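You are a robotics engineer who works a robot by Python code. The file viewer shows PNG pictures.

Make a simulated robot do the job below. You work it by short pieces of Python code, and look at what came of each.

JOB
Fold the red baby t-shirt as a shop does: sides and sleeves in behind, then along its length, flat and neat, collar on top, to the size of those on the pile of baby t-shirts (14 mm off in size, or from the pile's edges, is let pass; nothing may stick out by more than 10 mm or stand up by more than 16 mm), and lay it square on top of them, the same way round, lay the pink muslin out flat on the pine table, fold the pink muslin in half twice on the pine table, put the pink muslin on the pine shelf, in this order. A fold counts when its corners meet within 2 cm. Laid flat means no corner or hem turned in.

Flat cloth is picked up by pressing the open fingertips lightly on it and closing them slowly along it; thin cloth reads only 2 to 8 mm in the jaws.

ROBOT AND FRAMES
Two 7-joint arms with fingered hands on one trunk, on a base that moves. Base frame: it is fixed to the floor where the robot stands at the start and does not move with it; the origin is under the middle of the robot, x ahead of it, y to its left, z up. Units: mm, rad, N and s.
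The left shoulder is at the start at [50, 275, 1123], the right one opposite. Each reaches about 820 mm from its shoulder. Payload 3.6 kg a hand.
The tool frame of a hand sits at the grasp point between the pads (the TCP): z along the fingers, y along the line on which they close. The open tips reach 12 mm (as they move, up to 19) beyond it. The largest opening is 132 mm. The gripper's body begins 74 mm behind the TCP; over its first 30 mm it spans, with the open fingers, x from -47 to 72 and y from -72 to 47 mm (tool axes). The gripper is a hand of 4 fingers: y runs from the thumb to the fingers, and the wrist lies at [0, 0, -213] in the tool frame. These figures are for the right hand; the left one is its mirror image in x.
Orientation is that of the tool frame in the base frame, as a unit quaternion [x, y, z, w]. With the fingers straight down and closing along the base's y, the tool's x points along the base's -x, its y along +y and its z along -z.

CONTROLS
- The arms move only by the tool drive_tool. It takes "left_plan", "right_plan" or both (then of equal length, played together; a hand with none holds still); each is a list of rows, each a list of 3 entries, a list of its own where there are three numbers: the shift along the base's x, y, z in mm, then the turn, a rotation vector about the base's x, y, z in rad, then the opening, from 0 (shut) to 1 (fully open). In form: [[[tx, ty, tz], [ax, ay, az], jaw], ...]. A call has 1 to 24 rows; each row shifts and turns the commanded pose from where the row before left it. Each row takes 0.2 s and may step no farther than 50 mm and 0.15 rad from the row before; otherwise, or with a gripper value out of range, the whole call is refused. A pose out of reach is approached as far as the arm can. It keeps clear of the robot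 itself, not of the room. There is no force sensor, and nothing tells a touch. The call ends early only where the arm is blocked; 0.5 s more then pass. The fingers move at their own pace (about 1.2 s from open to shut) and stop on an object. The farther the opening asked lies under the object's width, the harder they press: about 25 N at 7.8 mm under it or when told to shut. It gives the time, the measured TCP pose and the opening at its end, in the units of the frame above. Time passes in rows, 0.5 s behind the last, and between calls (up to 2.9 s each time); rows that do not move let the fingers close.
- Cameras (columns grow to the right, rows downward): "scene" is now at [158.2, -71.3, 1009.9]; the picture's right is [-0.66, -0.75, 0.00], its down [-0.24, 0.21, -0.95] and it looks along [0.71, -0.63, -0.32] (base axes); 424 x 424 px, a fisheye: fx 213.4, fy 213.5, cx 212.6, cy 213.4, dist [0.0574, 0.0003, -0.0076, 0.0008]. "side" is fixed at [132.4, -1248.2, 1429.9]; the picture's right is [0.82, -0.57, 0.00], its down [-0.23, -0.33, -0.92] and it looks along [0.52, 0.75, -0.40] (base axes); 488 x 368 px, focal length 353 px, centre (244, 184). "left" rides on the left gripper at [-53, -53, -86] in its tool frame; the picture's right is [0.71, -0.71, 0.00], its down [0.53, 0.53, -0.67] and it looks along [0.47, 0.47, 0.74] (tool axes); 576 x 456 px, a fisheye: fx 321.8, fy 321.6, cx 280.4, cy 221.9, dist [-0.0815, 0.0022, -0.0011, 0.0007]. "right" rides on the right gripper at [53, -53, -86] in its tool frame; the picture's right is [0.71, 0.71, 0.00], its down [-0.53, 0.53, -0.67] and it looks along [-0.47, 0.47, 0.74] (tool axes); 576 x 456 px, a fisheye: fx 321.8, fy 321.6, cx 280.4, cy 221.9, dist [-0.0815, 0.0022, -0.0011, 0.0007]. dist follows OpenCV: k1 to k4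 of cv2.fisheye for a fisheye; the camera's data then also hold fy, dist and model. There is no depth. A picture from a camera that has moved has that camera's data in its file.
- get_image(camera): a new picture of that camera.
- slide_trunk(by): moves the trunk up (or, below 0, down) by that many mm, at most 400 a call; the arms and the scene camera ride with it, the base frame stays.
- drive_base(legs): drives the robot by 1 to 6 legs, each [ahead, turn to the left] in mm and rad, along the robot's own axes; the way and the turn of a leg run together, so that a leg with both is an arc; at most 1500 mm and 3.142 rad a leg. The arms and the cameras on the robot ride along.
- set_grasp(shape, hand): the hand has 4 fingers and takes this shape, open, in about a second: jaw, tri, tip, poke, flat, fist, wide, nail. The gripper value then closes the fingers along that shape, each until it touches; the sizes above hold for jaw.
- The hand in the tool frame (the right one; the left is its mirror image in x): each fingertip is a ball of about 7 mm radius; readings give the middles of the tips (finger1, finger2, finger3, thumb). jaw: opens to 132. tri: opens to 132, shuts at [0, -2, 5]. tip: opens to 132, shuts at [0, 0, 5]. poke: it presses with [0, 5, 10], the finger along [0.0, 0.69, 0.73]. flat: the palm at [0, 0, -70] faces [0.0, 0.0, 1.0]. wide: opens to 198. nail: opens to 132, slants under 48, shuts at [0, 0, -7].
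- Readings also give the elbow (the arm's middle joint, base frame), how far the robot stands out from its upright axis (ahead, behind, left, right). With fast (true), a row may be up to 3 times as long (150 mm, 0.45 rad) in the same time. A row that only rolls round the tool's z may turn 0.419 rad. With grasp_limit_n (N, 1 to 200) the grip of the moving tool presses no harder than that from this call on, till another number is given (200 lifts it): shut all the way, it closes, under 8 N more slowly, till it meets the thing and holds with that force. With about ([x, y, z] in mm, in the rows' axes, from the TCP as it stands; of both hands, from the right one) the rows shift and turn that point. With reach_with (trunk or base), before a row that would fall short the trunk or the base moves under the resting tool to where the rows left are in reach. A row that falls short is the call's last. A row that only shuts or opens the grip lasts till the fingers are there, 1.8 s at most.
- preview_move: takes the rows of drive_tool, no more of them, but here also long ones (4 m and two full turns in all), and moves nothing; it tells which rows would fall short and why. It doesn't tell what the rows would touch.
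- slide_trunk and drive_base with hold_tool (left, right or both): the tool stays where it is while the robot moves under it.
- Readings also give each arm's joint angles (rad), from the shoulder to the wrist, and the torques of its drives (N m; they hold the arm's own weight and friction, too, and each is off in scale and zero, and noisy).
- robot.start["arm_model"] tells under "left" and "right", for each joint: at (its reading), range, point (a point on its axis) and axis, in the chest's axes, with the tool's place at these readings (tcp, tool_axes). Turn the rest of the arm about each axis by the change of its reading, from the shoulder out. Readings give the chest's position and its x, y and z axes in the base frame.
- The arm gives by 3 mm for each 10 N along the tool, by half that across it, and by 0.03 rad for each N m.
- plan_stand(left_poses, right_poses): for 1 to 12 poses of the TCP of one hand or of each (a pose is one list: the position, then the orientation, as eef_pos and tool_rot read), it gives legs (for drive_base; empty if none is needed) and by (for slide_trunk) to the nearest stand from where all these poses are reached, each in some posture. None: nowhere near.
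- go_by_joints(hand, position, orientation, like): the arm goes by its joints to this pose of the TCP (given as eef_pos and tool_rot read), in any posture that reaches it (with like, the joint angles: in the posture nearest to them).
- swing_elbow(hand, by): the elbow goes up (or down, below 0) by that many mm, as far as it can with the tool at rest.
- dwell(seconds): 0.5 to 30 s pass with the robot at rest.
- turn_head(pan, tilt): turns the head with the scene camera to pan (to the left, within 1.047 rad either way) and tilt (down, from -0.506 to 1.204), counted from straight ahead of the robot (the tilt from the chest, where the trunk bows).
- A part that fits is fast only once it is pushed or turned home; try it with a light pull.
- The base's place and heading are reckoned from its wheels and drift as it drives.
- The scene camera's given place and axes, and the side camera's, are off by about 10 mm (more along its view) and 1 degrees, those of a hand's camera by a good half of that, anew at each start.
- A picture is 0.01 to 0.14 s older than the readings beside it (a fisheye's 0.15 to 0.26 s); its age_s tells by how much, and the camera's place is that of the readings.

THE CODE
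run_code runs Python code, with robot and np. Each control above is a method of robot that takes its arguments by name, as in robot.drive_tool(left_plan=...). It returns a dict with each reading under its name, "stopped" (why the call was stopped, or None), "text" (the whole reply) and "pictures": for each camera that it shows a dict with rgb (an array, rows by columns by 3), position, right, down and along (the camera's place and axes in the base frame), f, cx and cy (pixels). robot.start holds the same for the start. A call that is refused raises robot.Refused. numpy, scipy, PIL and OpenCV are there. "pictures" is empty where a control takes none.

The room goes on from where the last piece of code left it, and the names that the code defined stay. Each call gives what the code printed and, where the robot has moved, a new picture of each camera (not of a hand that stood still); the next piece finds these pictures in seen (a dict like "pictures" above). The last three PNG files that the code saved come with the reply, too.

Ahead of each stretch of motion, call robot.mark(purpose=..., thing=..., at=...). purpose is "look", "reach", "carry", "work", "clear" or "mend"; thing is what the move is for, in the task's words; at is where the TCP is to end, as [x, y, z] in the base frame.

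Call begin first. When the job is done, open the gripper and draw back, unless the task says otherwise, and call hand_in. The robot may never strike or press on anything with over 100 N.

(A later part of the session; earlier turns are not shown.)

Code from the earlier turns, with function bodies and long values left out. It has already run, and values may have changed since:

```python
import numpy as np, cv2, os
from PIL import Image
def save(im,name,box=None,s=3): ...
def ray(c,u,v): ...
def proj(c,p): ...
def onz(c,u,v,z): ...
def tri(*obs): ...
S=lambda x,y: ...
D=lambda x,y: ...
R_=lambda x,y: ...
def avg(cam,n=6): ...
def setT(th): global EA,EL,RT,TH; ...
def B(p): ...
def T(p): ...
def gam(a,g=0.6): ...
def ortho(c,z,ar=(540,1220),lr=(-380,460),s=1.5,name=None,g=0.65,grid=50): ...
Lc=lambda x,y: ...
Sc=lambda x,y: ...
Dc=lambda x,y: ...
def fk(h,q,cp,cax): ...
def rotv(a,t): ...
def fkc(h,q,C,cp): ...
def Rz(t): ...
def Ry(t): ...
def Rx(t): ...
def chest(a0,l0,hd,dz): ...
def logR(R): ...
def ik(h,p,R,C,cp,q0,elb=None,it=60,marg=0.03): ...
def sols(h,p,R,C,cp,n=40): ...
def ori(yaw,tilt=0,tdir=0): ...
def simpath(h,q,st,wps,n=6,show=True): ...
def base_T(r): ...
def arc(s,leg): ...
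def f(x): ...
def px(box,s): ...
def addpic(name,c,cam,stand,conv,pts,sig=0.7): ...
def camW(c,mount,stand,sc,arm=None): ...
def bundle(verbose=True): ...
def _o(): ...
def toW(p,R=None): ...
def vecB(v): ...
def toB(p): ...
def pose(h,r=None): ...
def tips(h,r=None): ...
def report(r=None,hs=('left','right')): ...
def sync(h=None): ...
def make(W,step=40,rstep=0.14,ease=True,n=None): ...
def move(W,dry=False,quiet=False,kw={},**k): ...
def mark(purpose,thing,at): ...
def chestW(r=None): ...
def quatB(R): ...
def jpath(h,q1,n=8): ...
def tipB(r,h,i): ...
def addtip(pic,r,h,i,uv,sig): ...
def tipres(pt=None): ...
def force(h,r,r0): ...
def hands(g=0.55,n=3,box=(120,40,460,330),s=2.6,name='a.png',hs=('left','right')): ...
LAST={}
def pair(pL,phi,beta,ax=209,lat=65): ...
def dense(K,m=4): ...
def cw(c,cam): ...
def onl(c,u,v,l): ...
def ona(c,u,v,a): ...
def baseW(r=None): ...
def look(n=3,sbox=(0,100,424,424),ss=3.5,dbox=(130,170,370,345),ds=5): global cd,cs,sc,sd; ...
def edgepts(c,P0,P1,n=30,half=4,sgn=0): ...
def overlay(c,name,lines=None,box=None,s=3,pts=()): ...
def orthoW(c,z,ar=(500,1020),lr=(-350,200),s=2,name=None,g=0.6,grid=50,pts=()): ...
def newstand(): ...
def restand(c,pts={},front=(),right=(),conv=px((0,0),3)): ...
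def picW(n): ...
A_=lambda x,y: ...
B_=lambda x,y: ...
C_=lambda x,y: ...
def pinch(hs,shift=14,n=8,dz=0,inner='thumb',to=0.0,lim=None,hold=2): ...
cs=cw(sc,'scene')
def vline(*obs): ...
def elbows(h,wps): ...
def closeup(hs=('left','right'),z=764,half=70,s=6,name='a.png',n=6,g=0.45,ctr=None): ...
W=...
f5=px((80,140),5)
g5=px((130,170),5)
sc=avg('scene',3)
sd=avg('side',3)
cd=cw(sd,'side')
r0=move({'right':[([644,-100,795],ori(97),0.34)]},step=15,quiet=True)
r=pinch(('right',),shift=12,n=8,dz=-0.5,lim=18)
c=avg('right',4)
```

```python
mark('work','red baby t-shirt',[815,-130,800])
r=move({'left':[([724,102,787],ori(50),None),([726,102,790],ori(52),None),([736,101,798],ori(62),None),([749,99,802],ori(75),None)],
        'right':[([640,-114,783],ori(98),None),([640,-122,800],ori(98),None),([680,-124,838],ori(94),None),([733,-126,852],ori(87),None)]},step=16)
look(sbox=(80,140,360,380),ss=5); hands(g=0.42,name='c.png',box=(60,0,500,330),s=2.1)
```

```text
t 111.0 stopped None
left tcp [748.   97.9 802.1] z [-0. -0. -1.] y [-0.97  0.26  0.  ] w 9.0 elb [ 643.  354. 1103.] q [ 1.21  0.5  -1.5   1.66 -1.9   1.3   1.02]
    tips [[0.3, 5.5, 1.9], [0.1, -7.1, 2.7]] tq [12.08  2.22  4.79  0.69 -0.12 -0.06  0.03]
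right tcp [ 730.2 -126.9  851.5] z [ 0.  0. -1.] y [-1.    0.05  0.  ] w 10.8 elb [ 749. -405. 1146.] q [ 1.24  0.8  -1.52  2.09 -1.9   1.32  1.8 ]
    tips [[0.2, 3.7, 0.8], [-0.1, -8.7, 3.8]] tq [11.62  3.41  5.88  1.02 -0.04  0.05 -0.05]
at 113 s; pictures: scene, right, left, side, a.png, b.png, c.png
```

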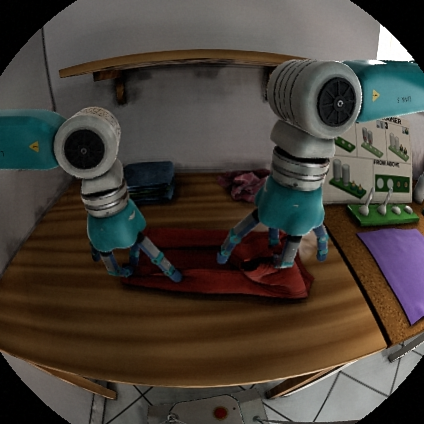

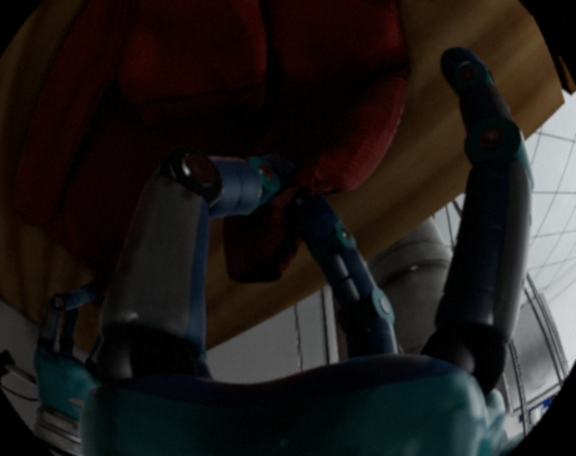

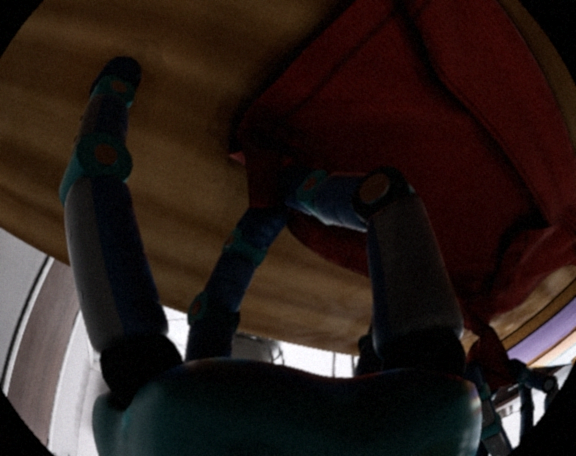

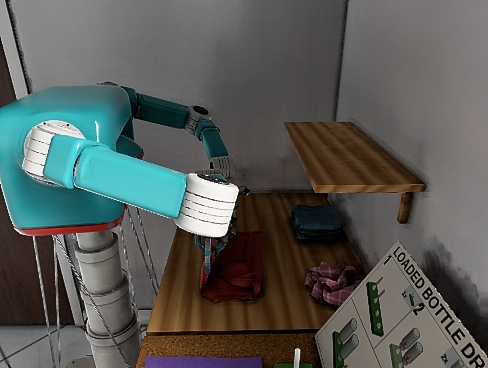

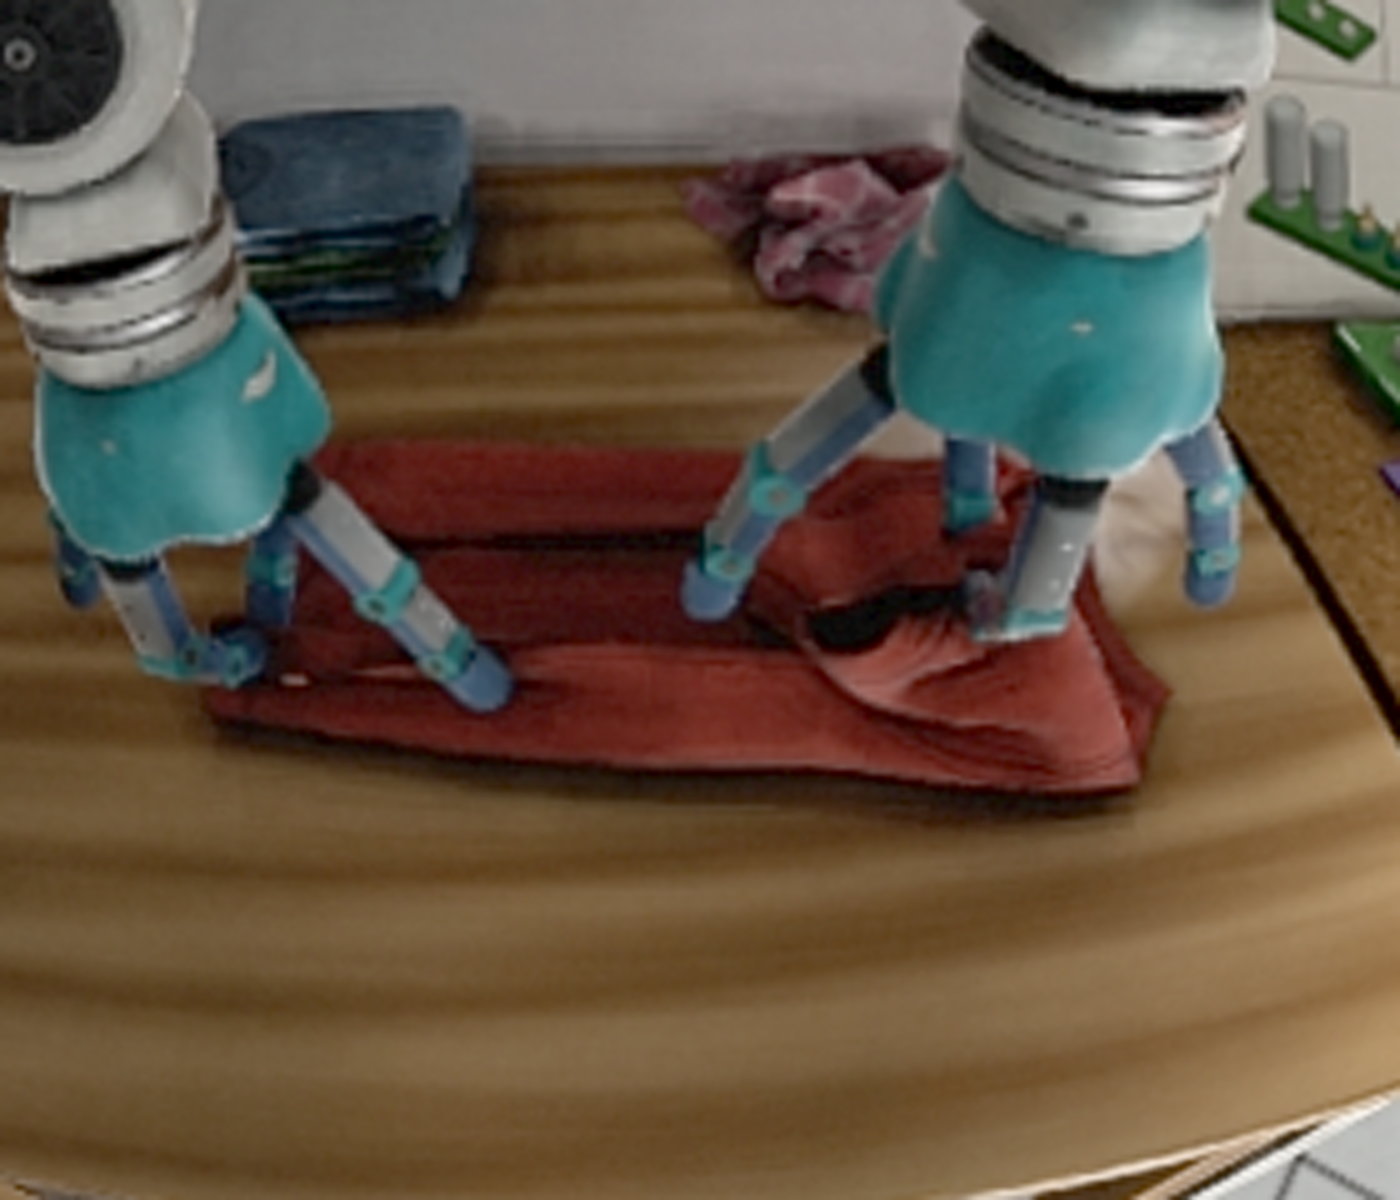

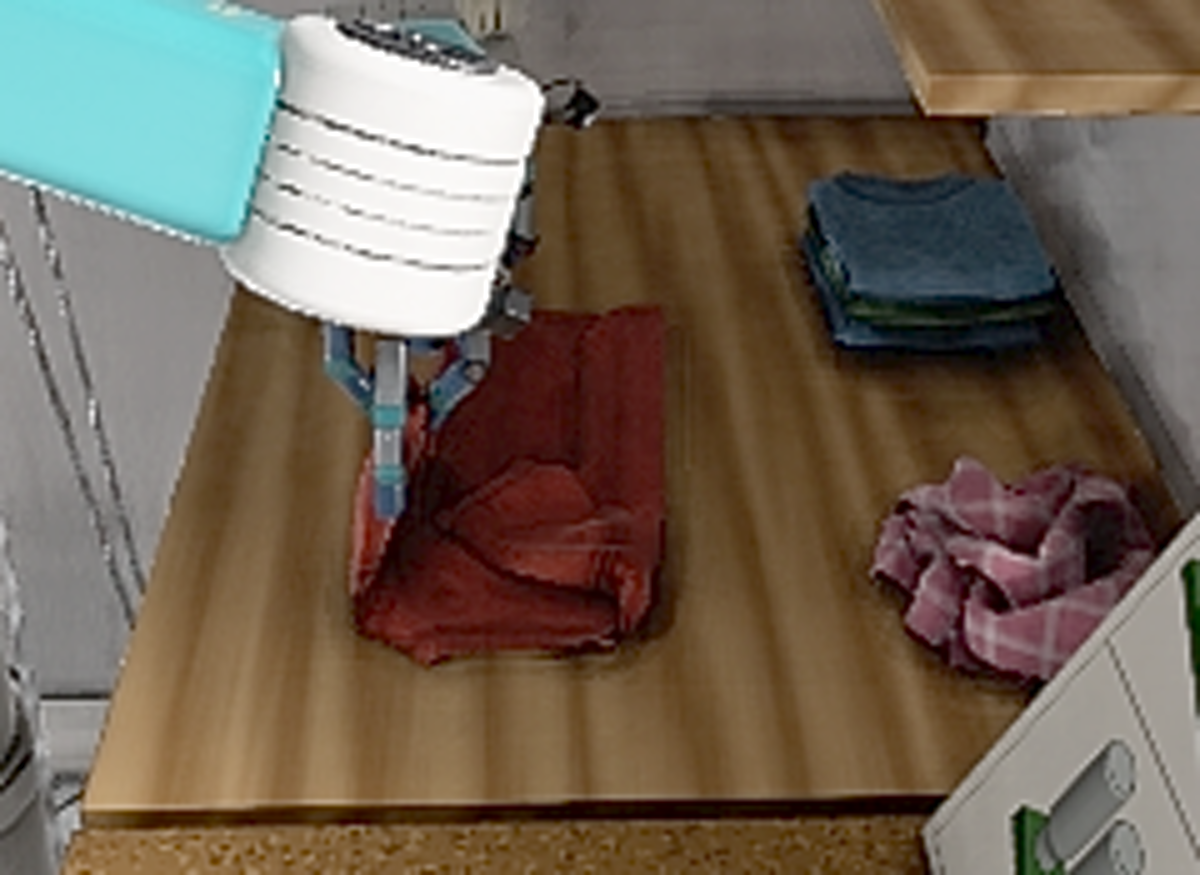

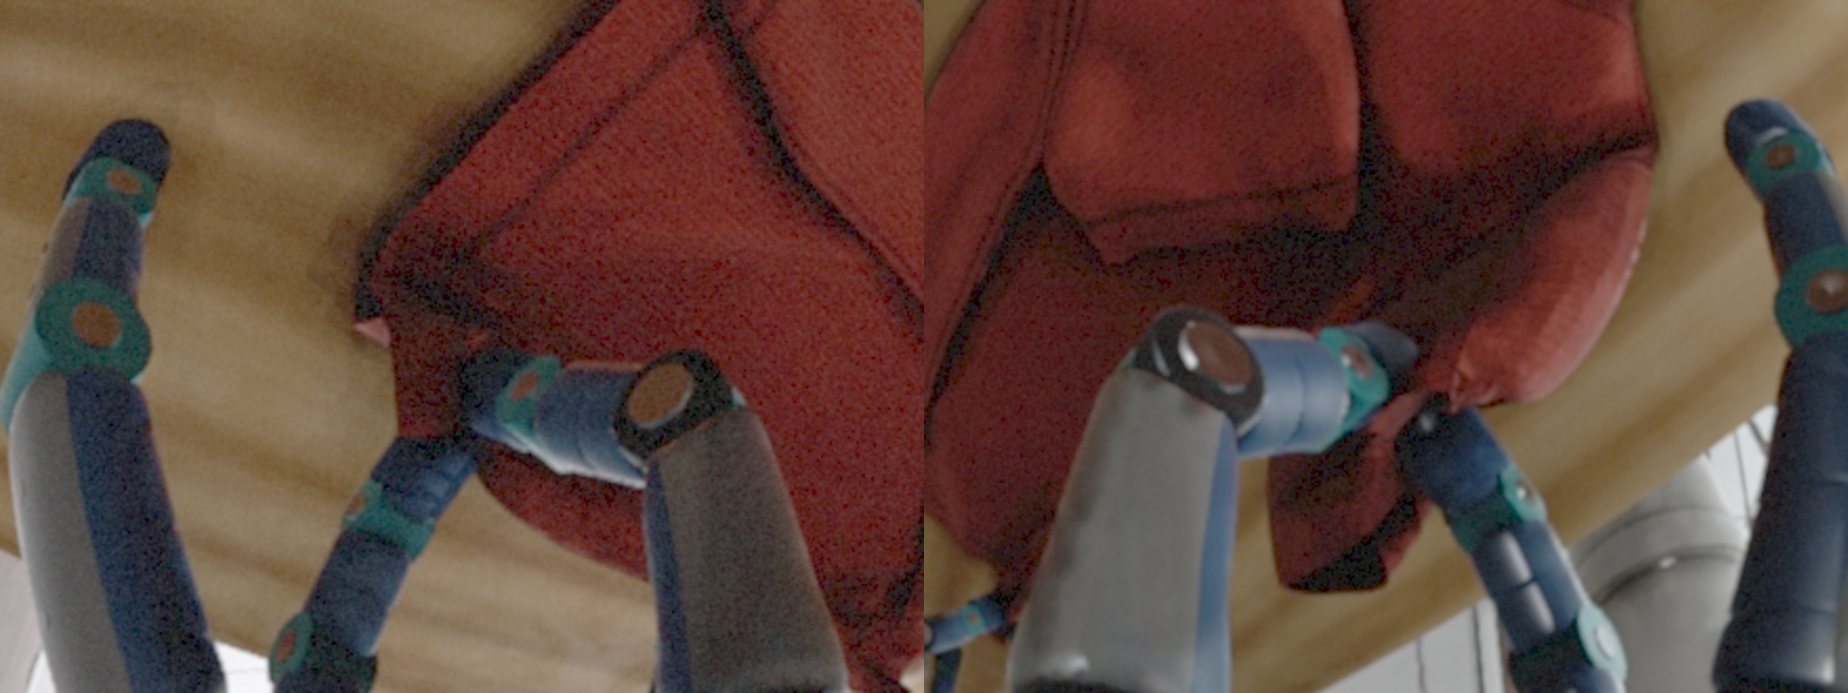

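```python
r=move({'left':[([751,98,797],ori(85),None),([754,98,788],ori(95),None)],
        'right':[([772,-128,836],ori(80),None),([797,-130,805],ori(72),None)]},step=16)
look(n=5,sbox=(80,140,360,380),ss=5)
im=np.hstack([orthoW(cs,768,ar=(620,940),lr=(-280,180),s=2,g=0.5),orthoW(cd,768,ar=(620,940),lr=(-280,180),s=2,g=0.5)]); Image.fromarray(im).save('b.png')
hands(g=0.42,name='c.png',box=(60,0,500,360),s=2.1)
```

```text
t 116.3 stopped None
left tcp [753.5  97.6 788.9] z [ 0.  0. -1.] y [-1.   -0.09 -0.  ] w 9.0 elb [ 640.  349. 1091.] q [ 1.18  0.48 -1.49  1.61 -1.93  1.3   1.34]
    tips [[0.3, 5.5, 1.9], [0.1, -7.1, 2.7]] tq [12.63  2.07  4.43  0.86 -0.12  0.03  0.01]
right tcp [ 794.6 -131.4  803.7] z [ 0.  0. -1.] y [-0.95  0.3  -0.  ] w 10.8 elb [ 746. -398. 1123.] q [ 1.18  0.75 -1.52  1.79 -1.89  1.23  1.81]
    tips [[0.2, 3.7, 0.8], [-0.1, -8.7, 3.8]] tq [12.17  3.94  6.04  1.26 -0.01  0.11  0.  ]
at 119 s; pictures: scene, right, left, side, a.png, b.png, c.png
```

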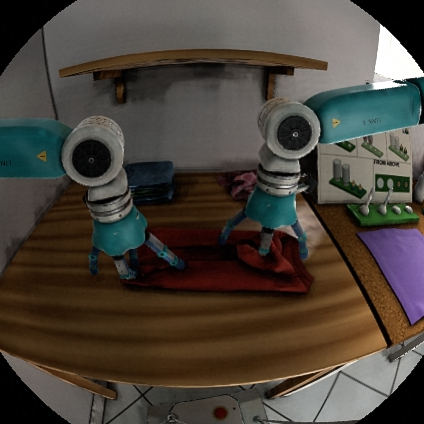

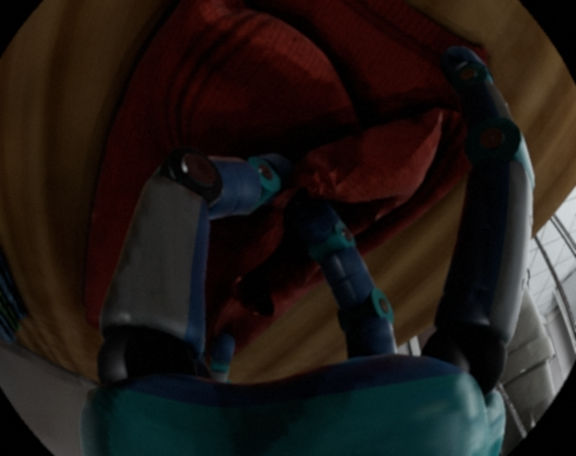

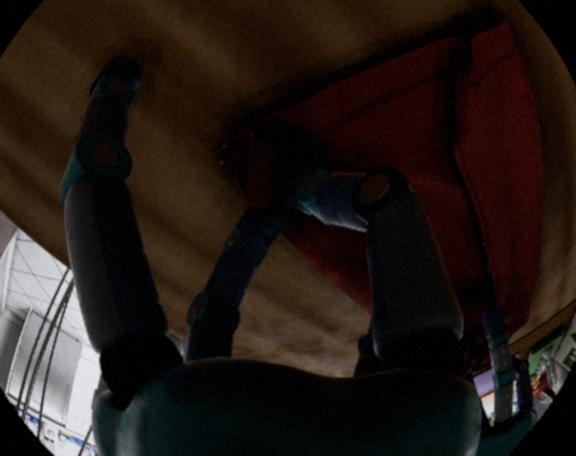

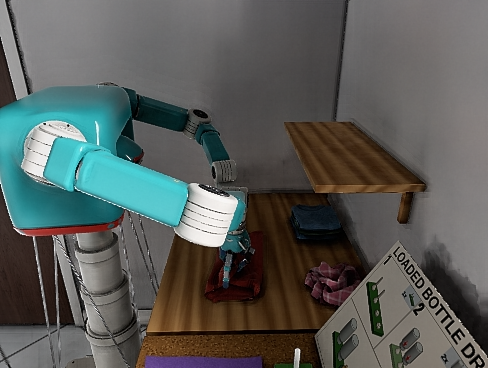

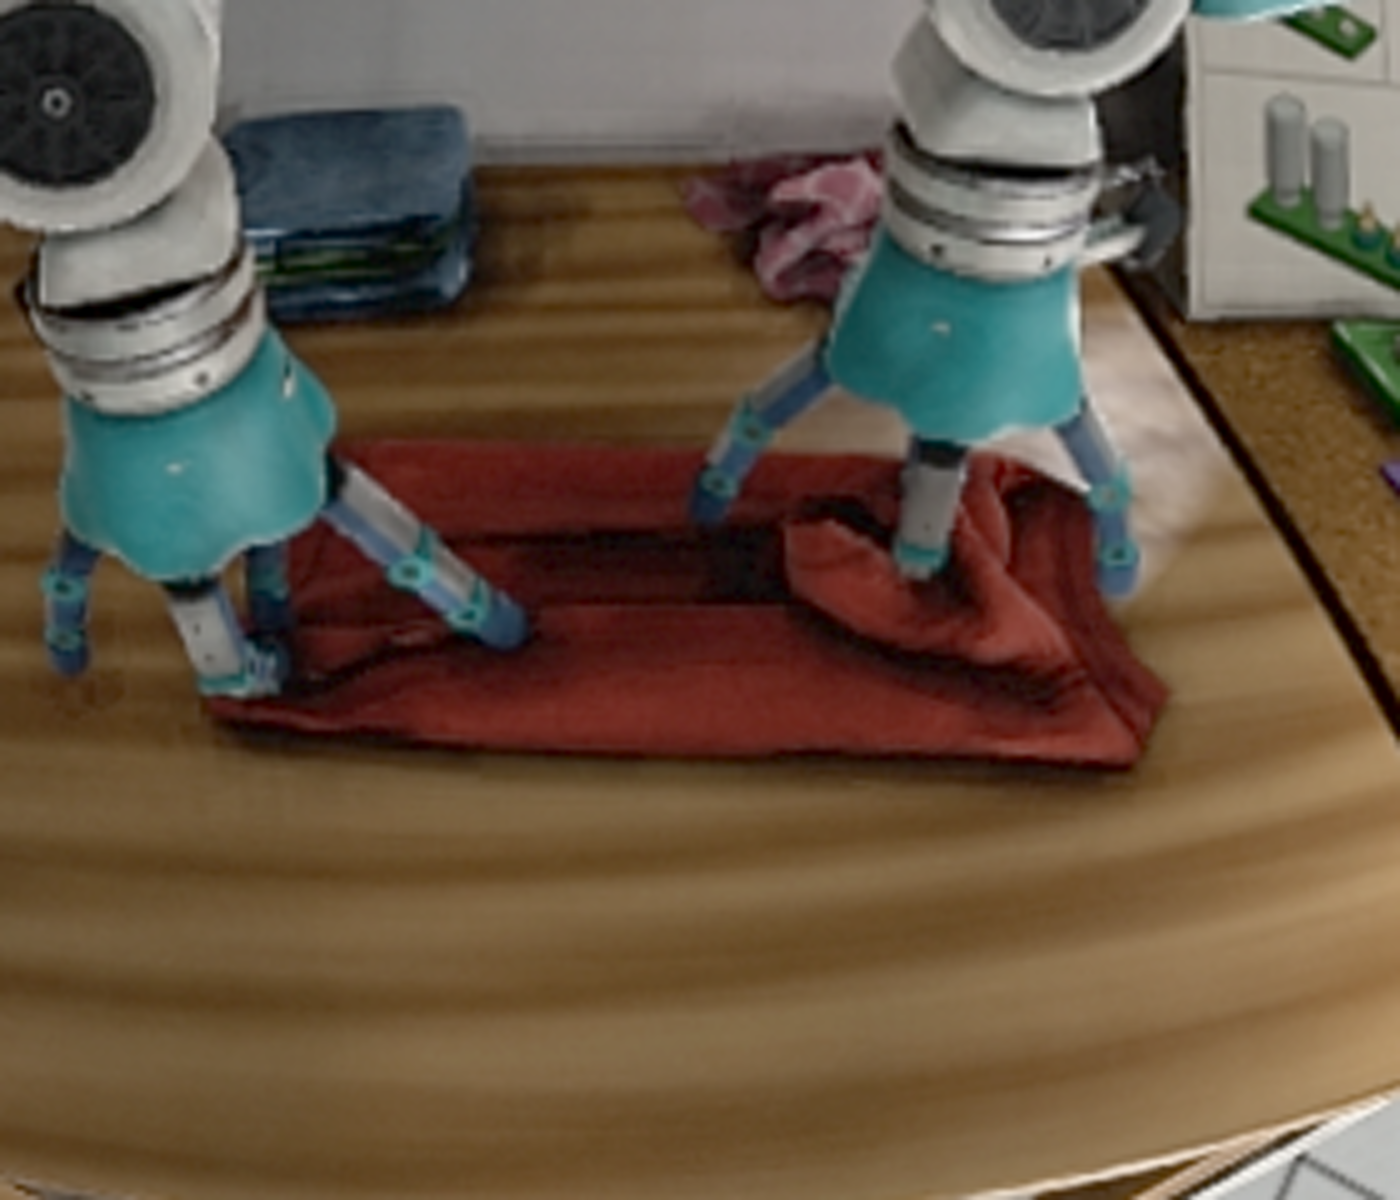

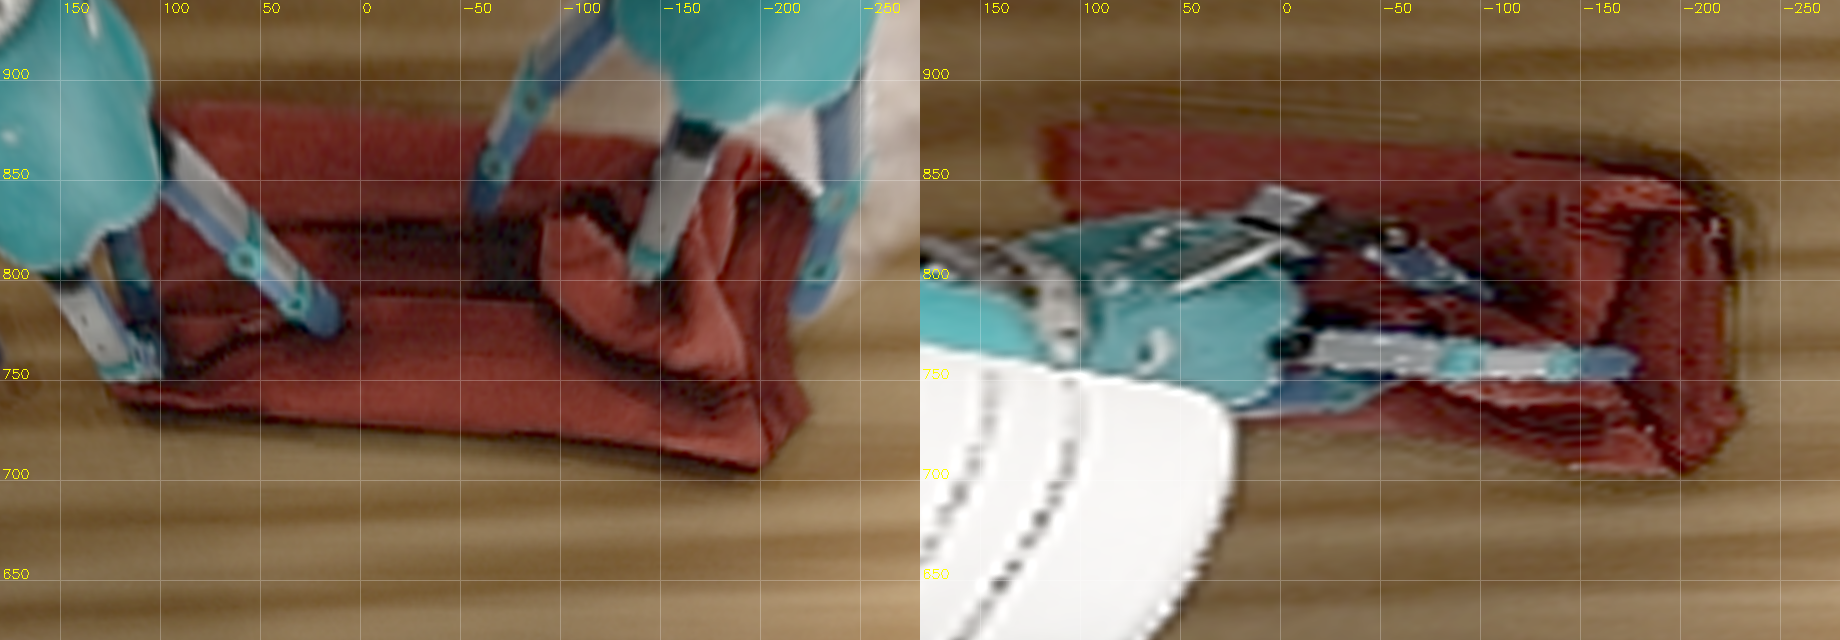

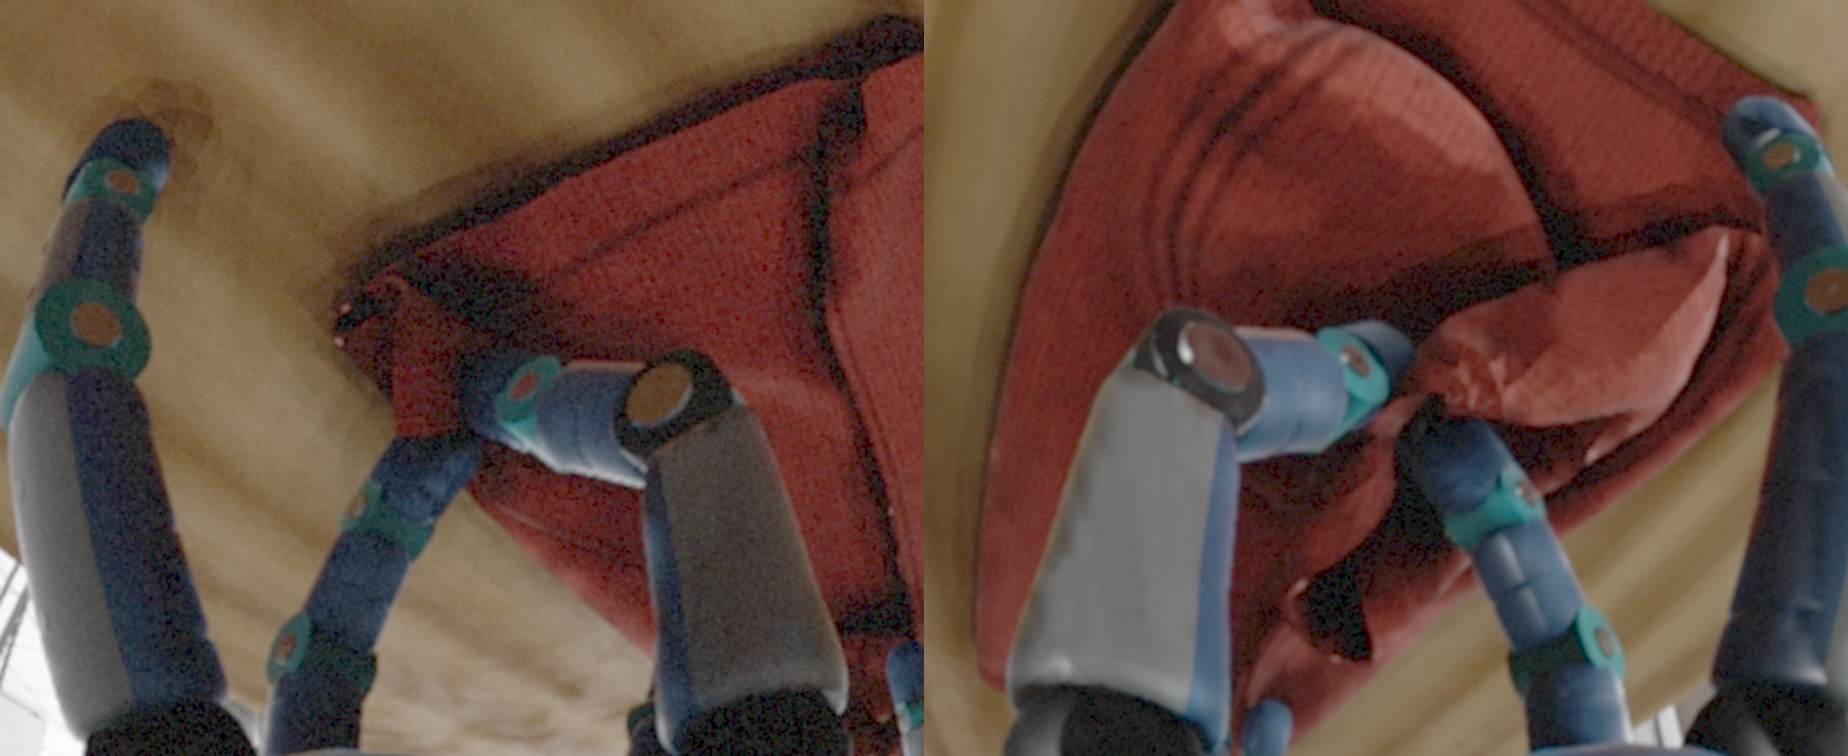

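```python
r=move({'left':[([757,98,789],ori(90,22,180),None)],'right':[([818,-132,802],ori(86,28,180),None)]},step=12,rstep=0.12)
look(sbox=(80,140,360,380),ss=5); save(gam(sc['rgb']),'d.png',(80,170,360,330),6)
mark('clear','red baby t-shirt',[850,-132,822])
r=move({'left':[([775,98,797],None,0.3),([796,98,806],None,0.6),([796,98,806],None,0.6)],'right':[([834,-132,812],None,0.3),([852,-132,823],None,0.6),([852,-132,823],None,0.6)]},step=7,ease=False)
look(sbox=(80,170,360,330),ss=6); hands(g=0.42,name='b.png',box=(60,0,500,360),s=2.1)
```

```text
t 123.8 stopped None
left tcp [756.4  96.4 790.3] z [-0.37  0.   -0.93] y [-0.93 -0.01  0.37] w 9.0 elb [ 651.  299. 1083.] q [ 1.2   0.31 -1.42  1.16 -1.55  1.51  0.89]
    tips [[0.3, 5.5, 1.9], [0.1, -7.1, 2.7]] tq [13.29  2.73  4.    0.38  0.    0.06  0.07]
right tcp [ 815.6 -132.5  802. ] z [-0.46  0.   -0.89] y [-0.88  0.07  0.46] w 10.8 elb [ 751. -348. 1099.] q [ 1.17  0.57 -1.43  1.19 -1.35  1.48  1.  ]
    tips [[0.2, 3.7, 0.8], [-0.1, -8.4, 3.2]] tq [14.49  4.76  5.97  0.7   0.37  0.39 -0.07]
t 125.7 stopped None
left tcp [794.9  96.8 807.5] z [-0.37  0.   -0.93] y [-0.93 -0.01  0.37] w 78.0 elb [ 661.  271. 1095.] q [ 1.26  0.23 -1.4   0.93 -1.51  1.56  0.76]
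    tips [[-0.7, 45.4, 5.1], [0.0, -45.9, 5.2]] tq [13.75  2.41  3.67  0.15  0.05  0.08  0.1 ]
right tcp [ 849.6 -133.5  822.5] z [-0.47  0.01 -0.89] y [-0.88  0.07  0.46] w 77.7 elb [ 756. -328. 1110.] q [ 1.22  0.53 -1.41  1.02 -1.32  1.55  0.9 ]
    tips [[0.5, 45.2, 5.2], [0.5, -45.8, 4.9]] tq [15.28  3.76  5.53 -0.28  0.31  0.29 -0.01]
at 126 s; pictures: scene, right, left, side, d.png, a.png, b.png
```

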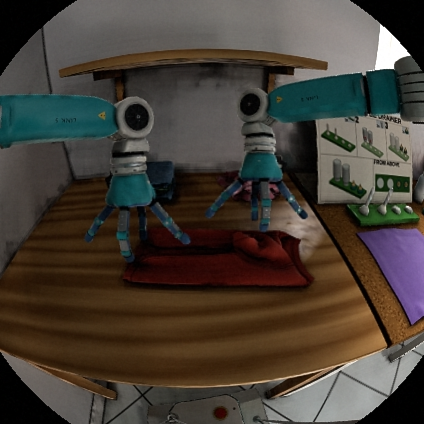

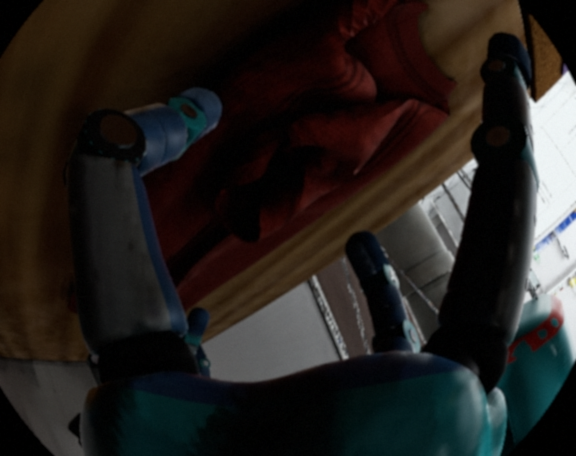

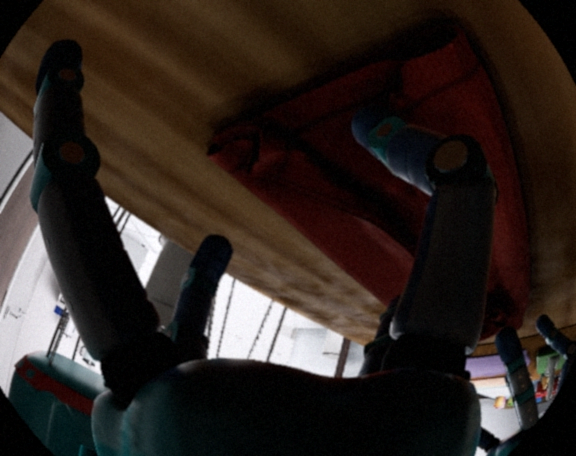

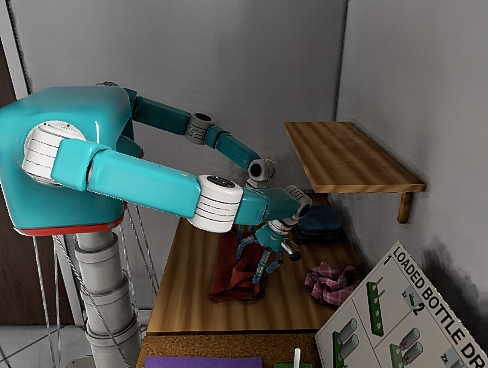

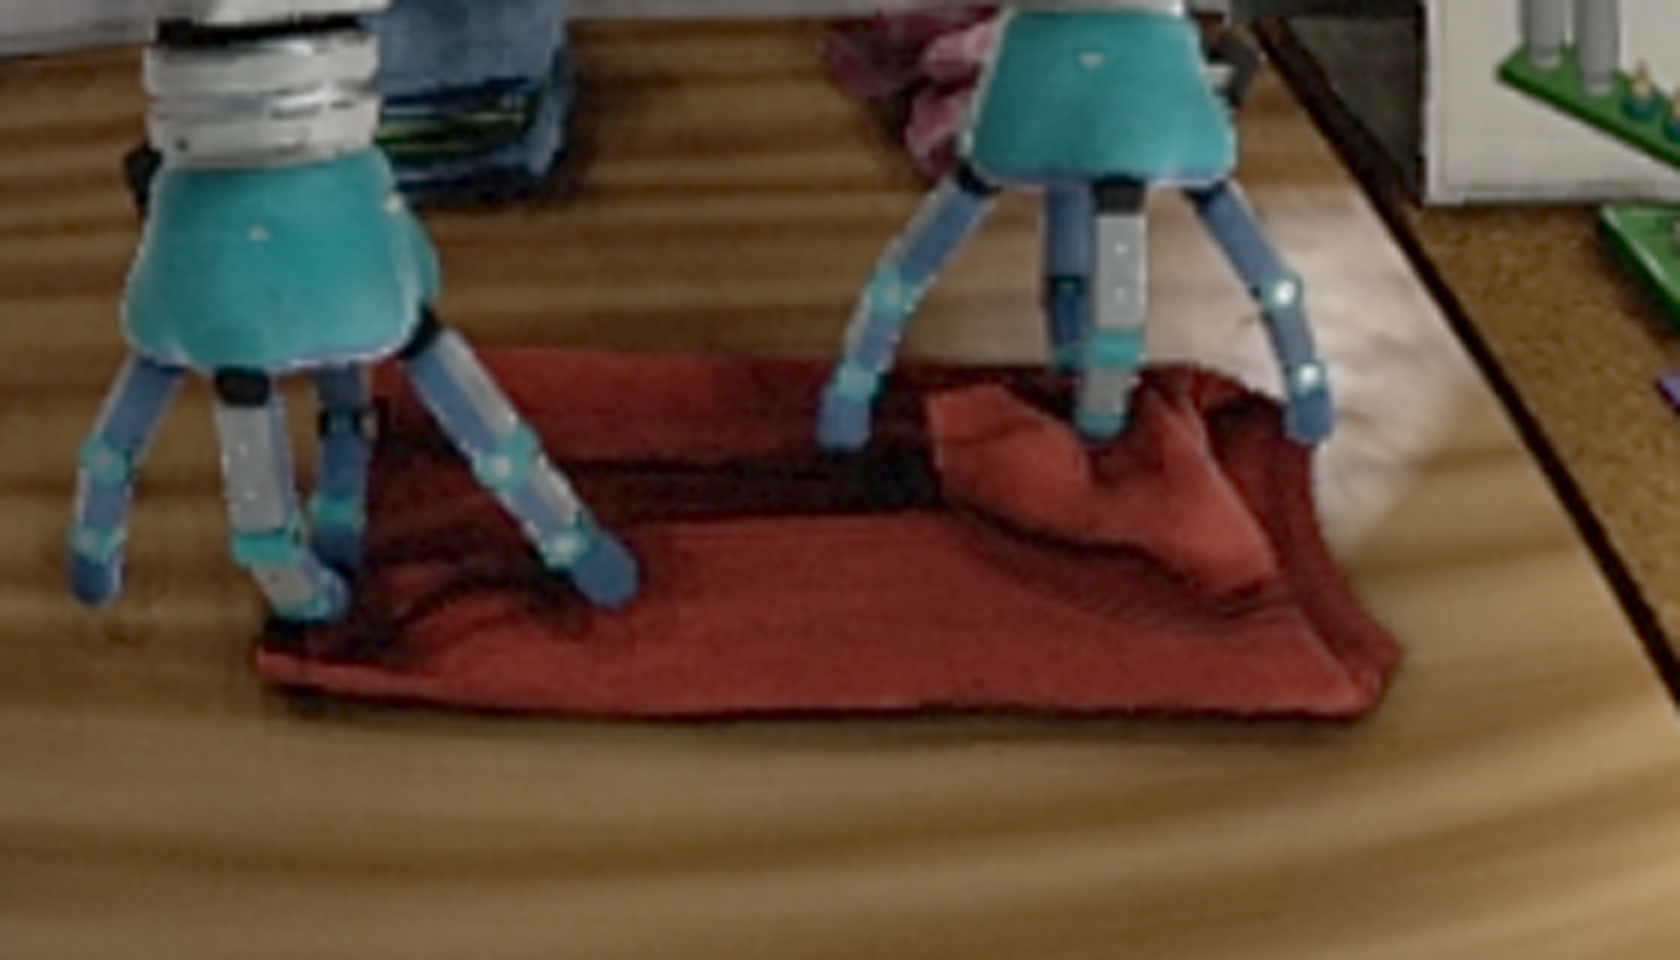

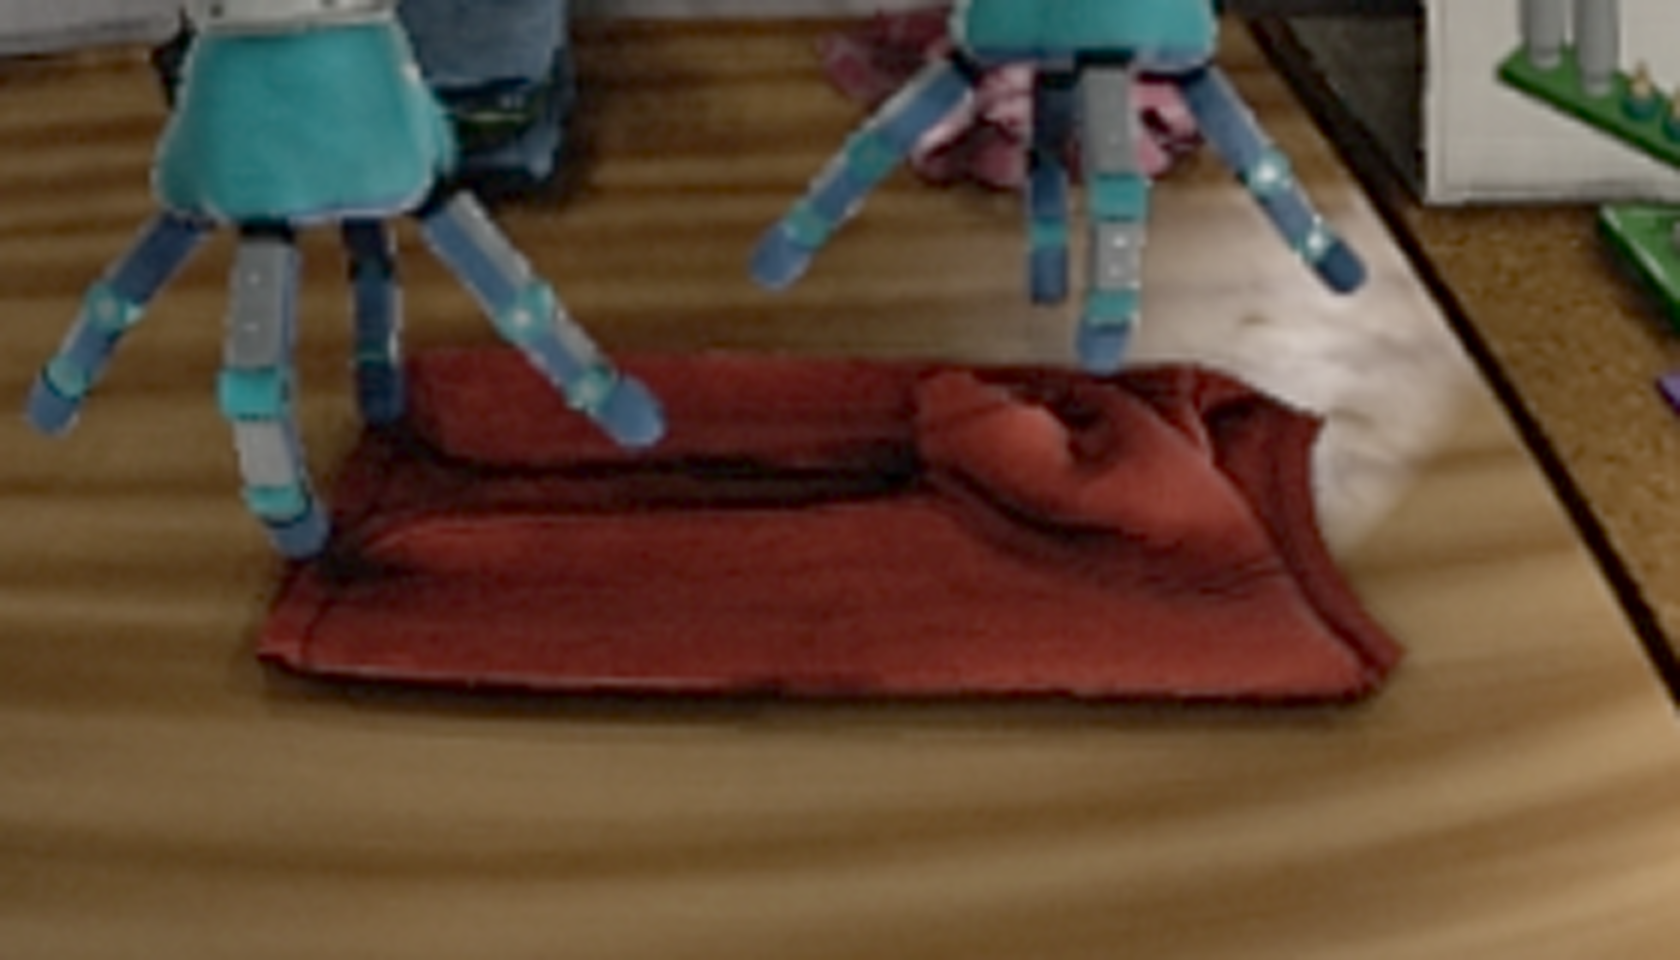

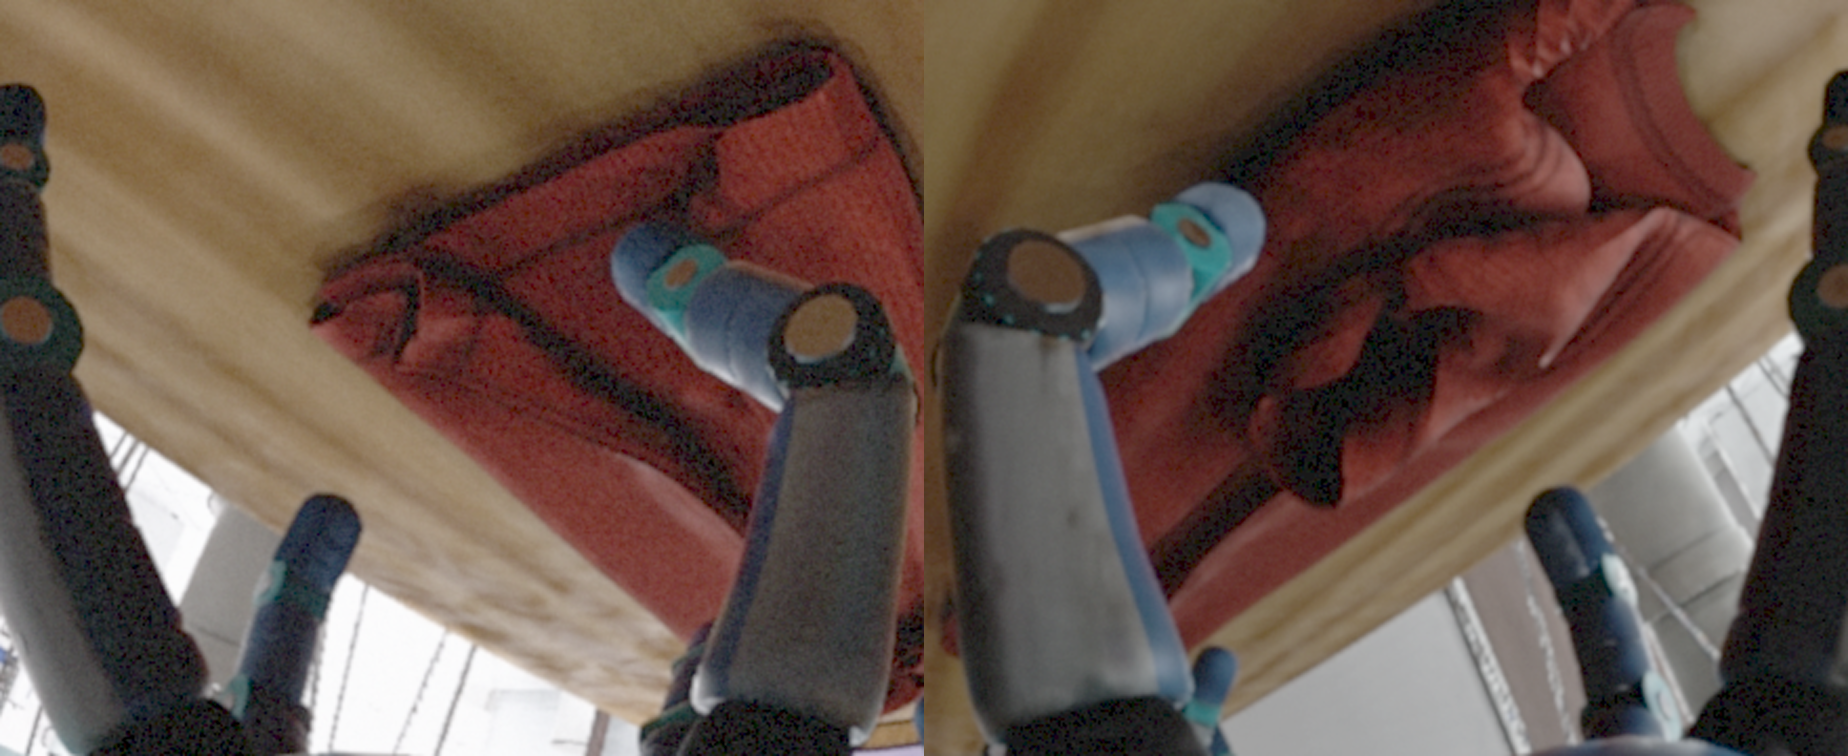

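```python
import inspect
report()
```

```text
t 125.7 stopped None
left tcp [794.9  96.8 807.5] z [-0.37  0.   -0.93] y [-0.93 -0.01  0.37] w 78.0 elb [ 661.  271. 1095.] q [ 1.26  0.23 -1.4   0.93 -1.51  1.56  0.76]
    tips [[-0.7, 45.4, 5.1], [0.0, -45.9, 5.2]] tq [13.75  2.41  3.67  0.15  0.05  0.08  0.1 ]
right tcp [ 849.6 -133.5  822.5] z [-0.47  0.01 -0.89] y [-0.88  0.07  0.46] w 77.7 elb [ 756. -328. 1110.] q [ 1.22  0.53 -1.41  1.02 -1.32  1.55  0.9 ]
    tips [[0.5, 45.2, 5.2], [0.5, -45.8, 4.9]] tq [15.28  3.76  5.53 -0.28  0.31  0.29 -0.01]
at 126 s; pictures: none, as the robot has not moved
```

```python
look(6)
closeup(('left','right'),z=770,half=130,s=3,name='c.png')
```

```text
at 126 s; pictures: a.png, b.png, c.png
```

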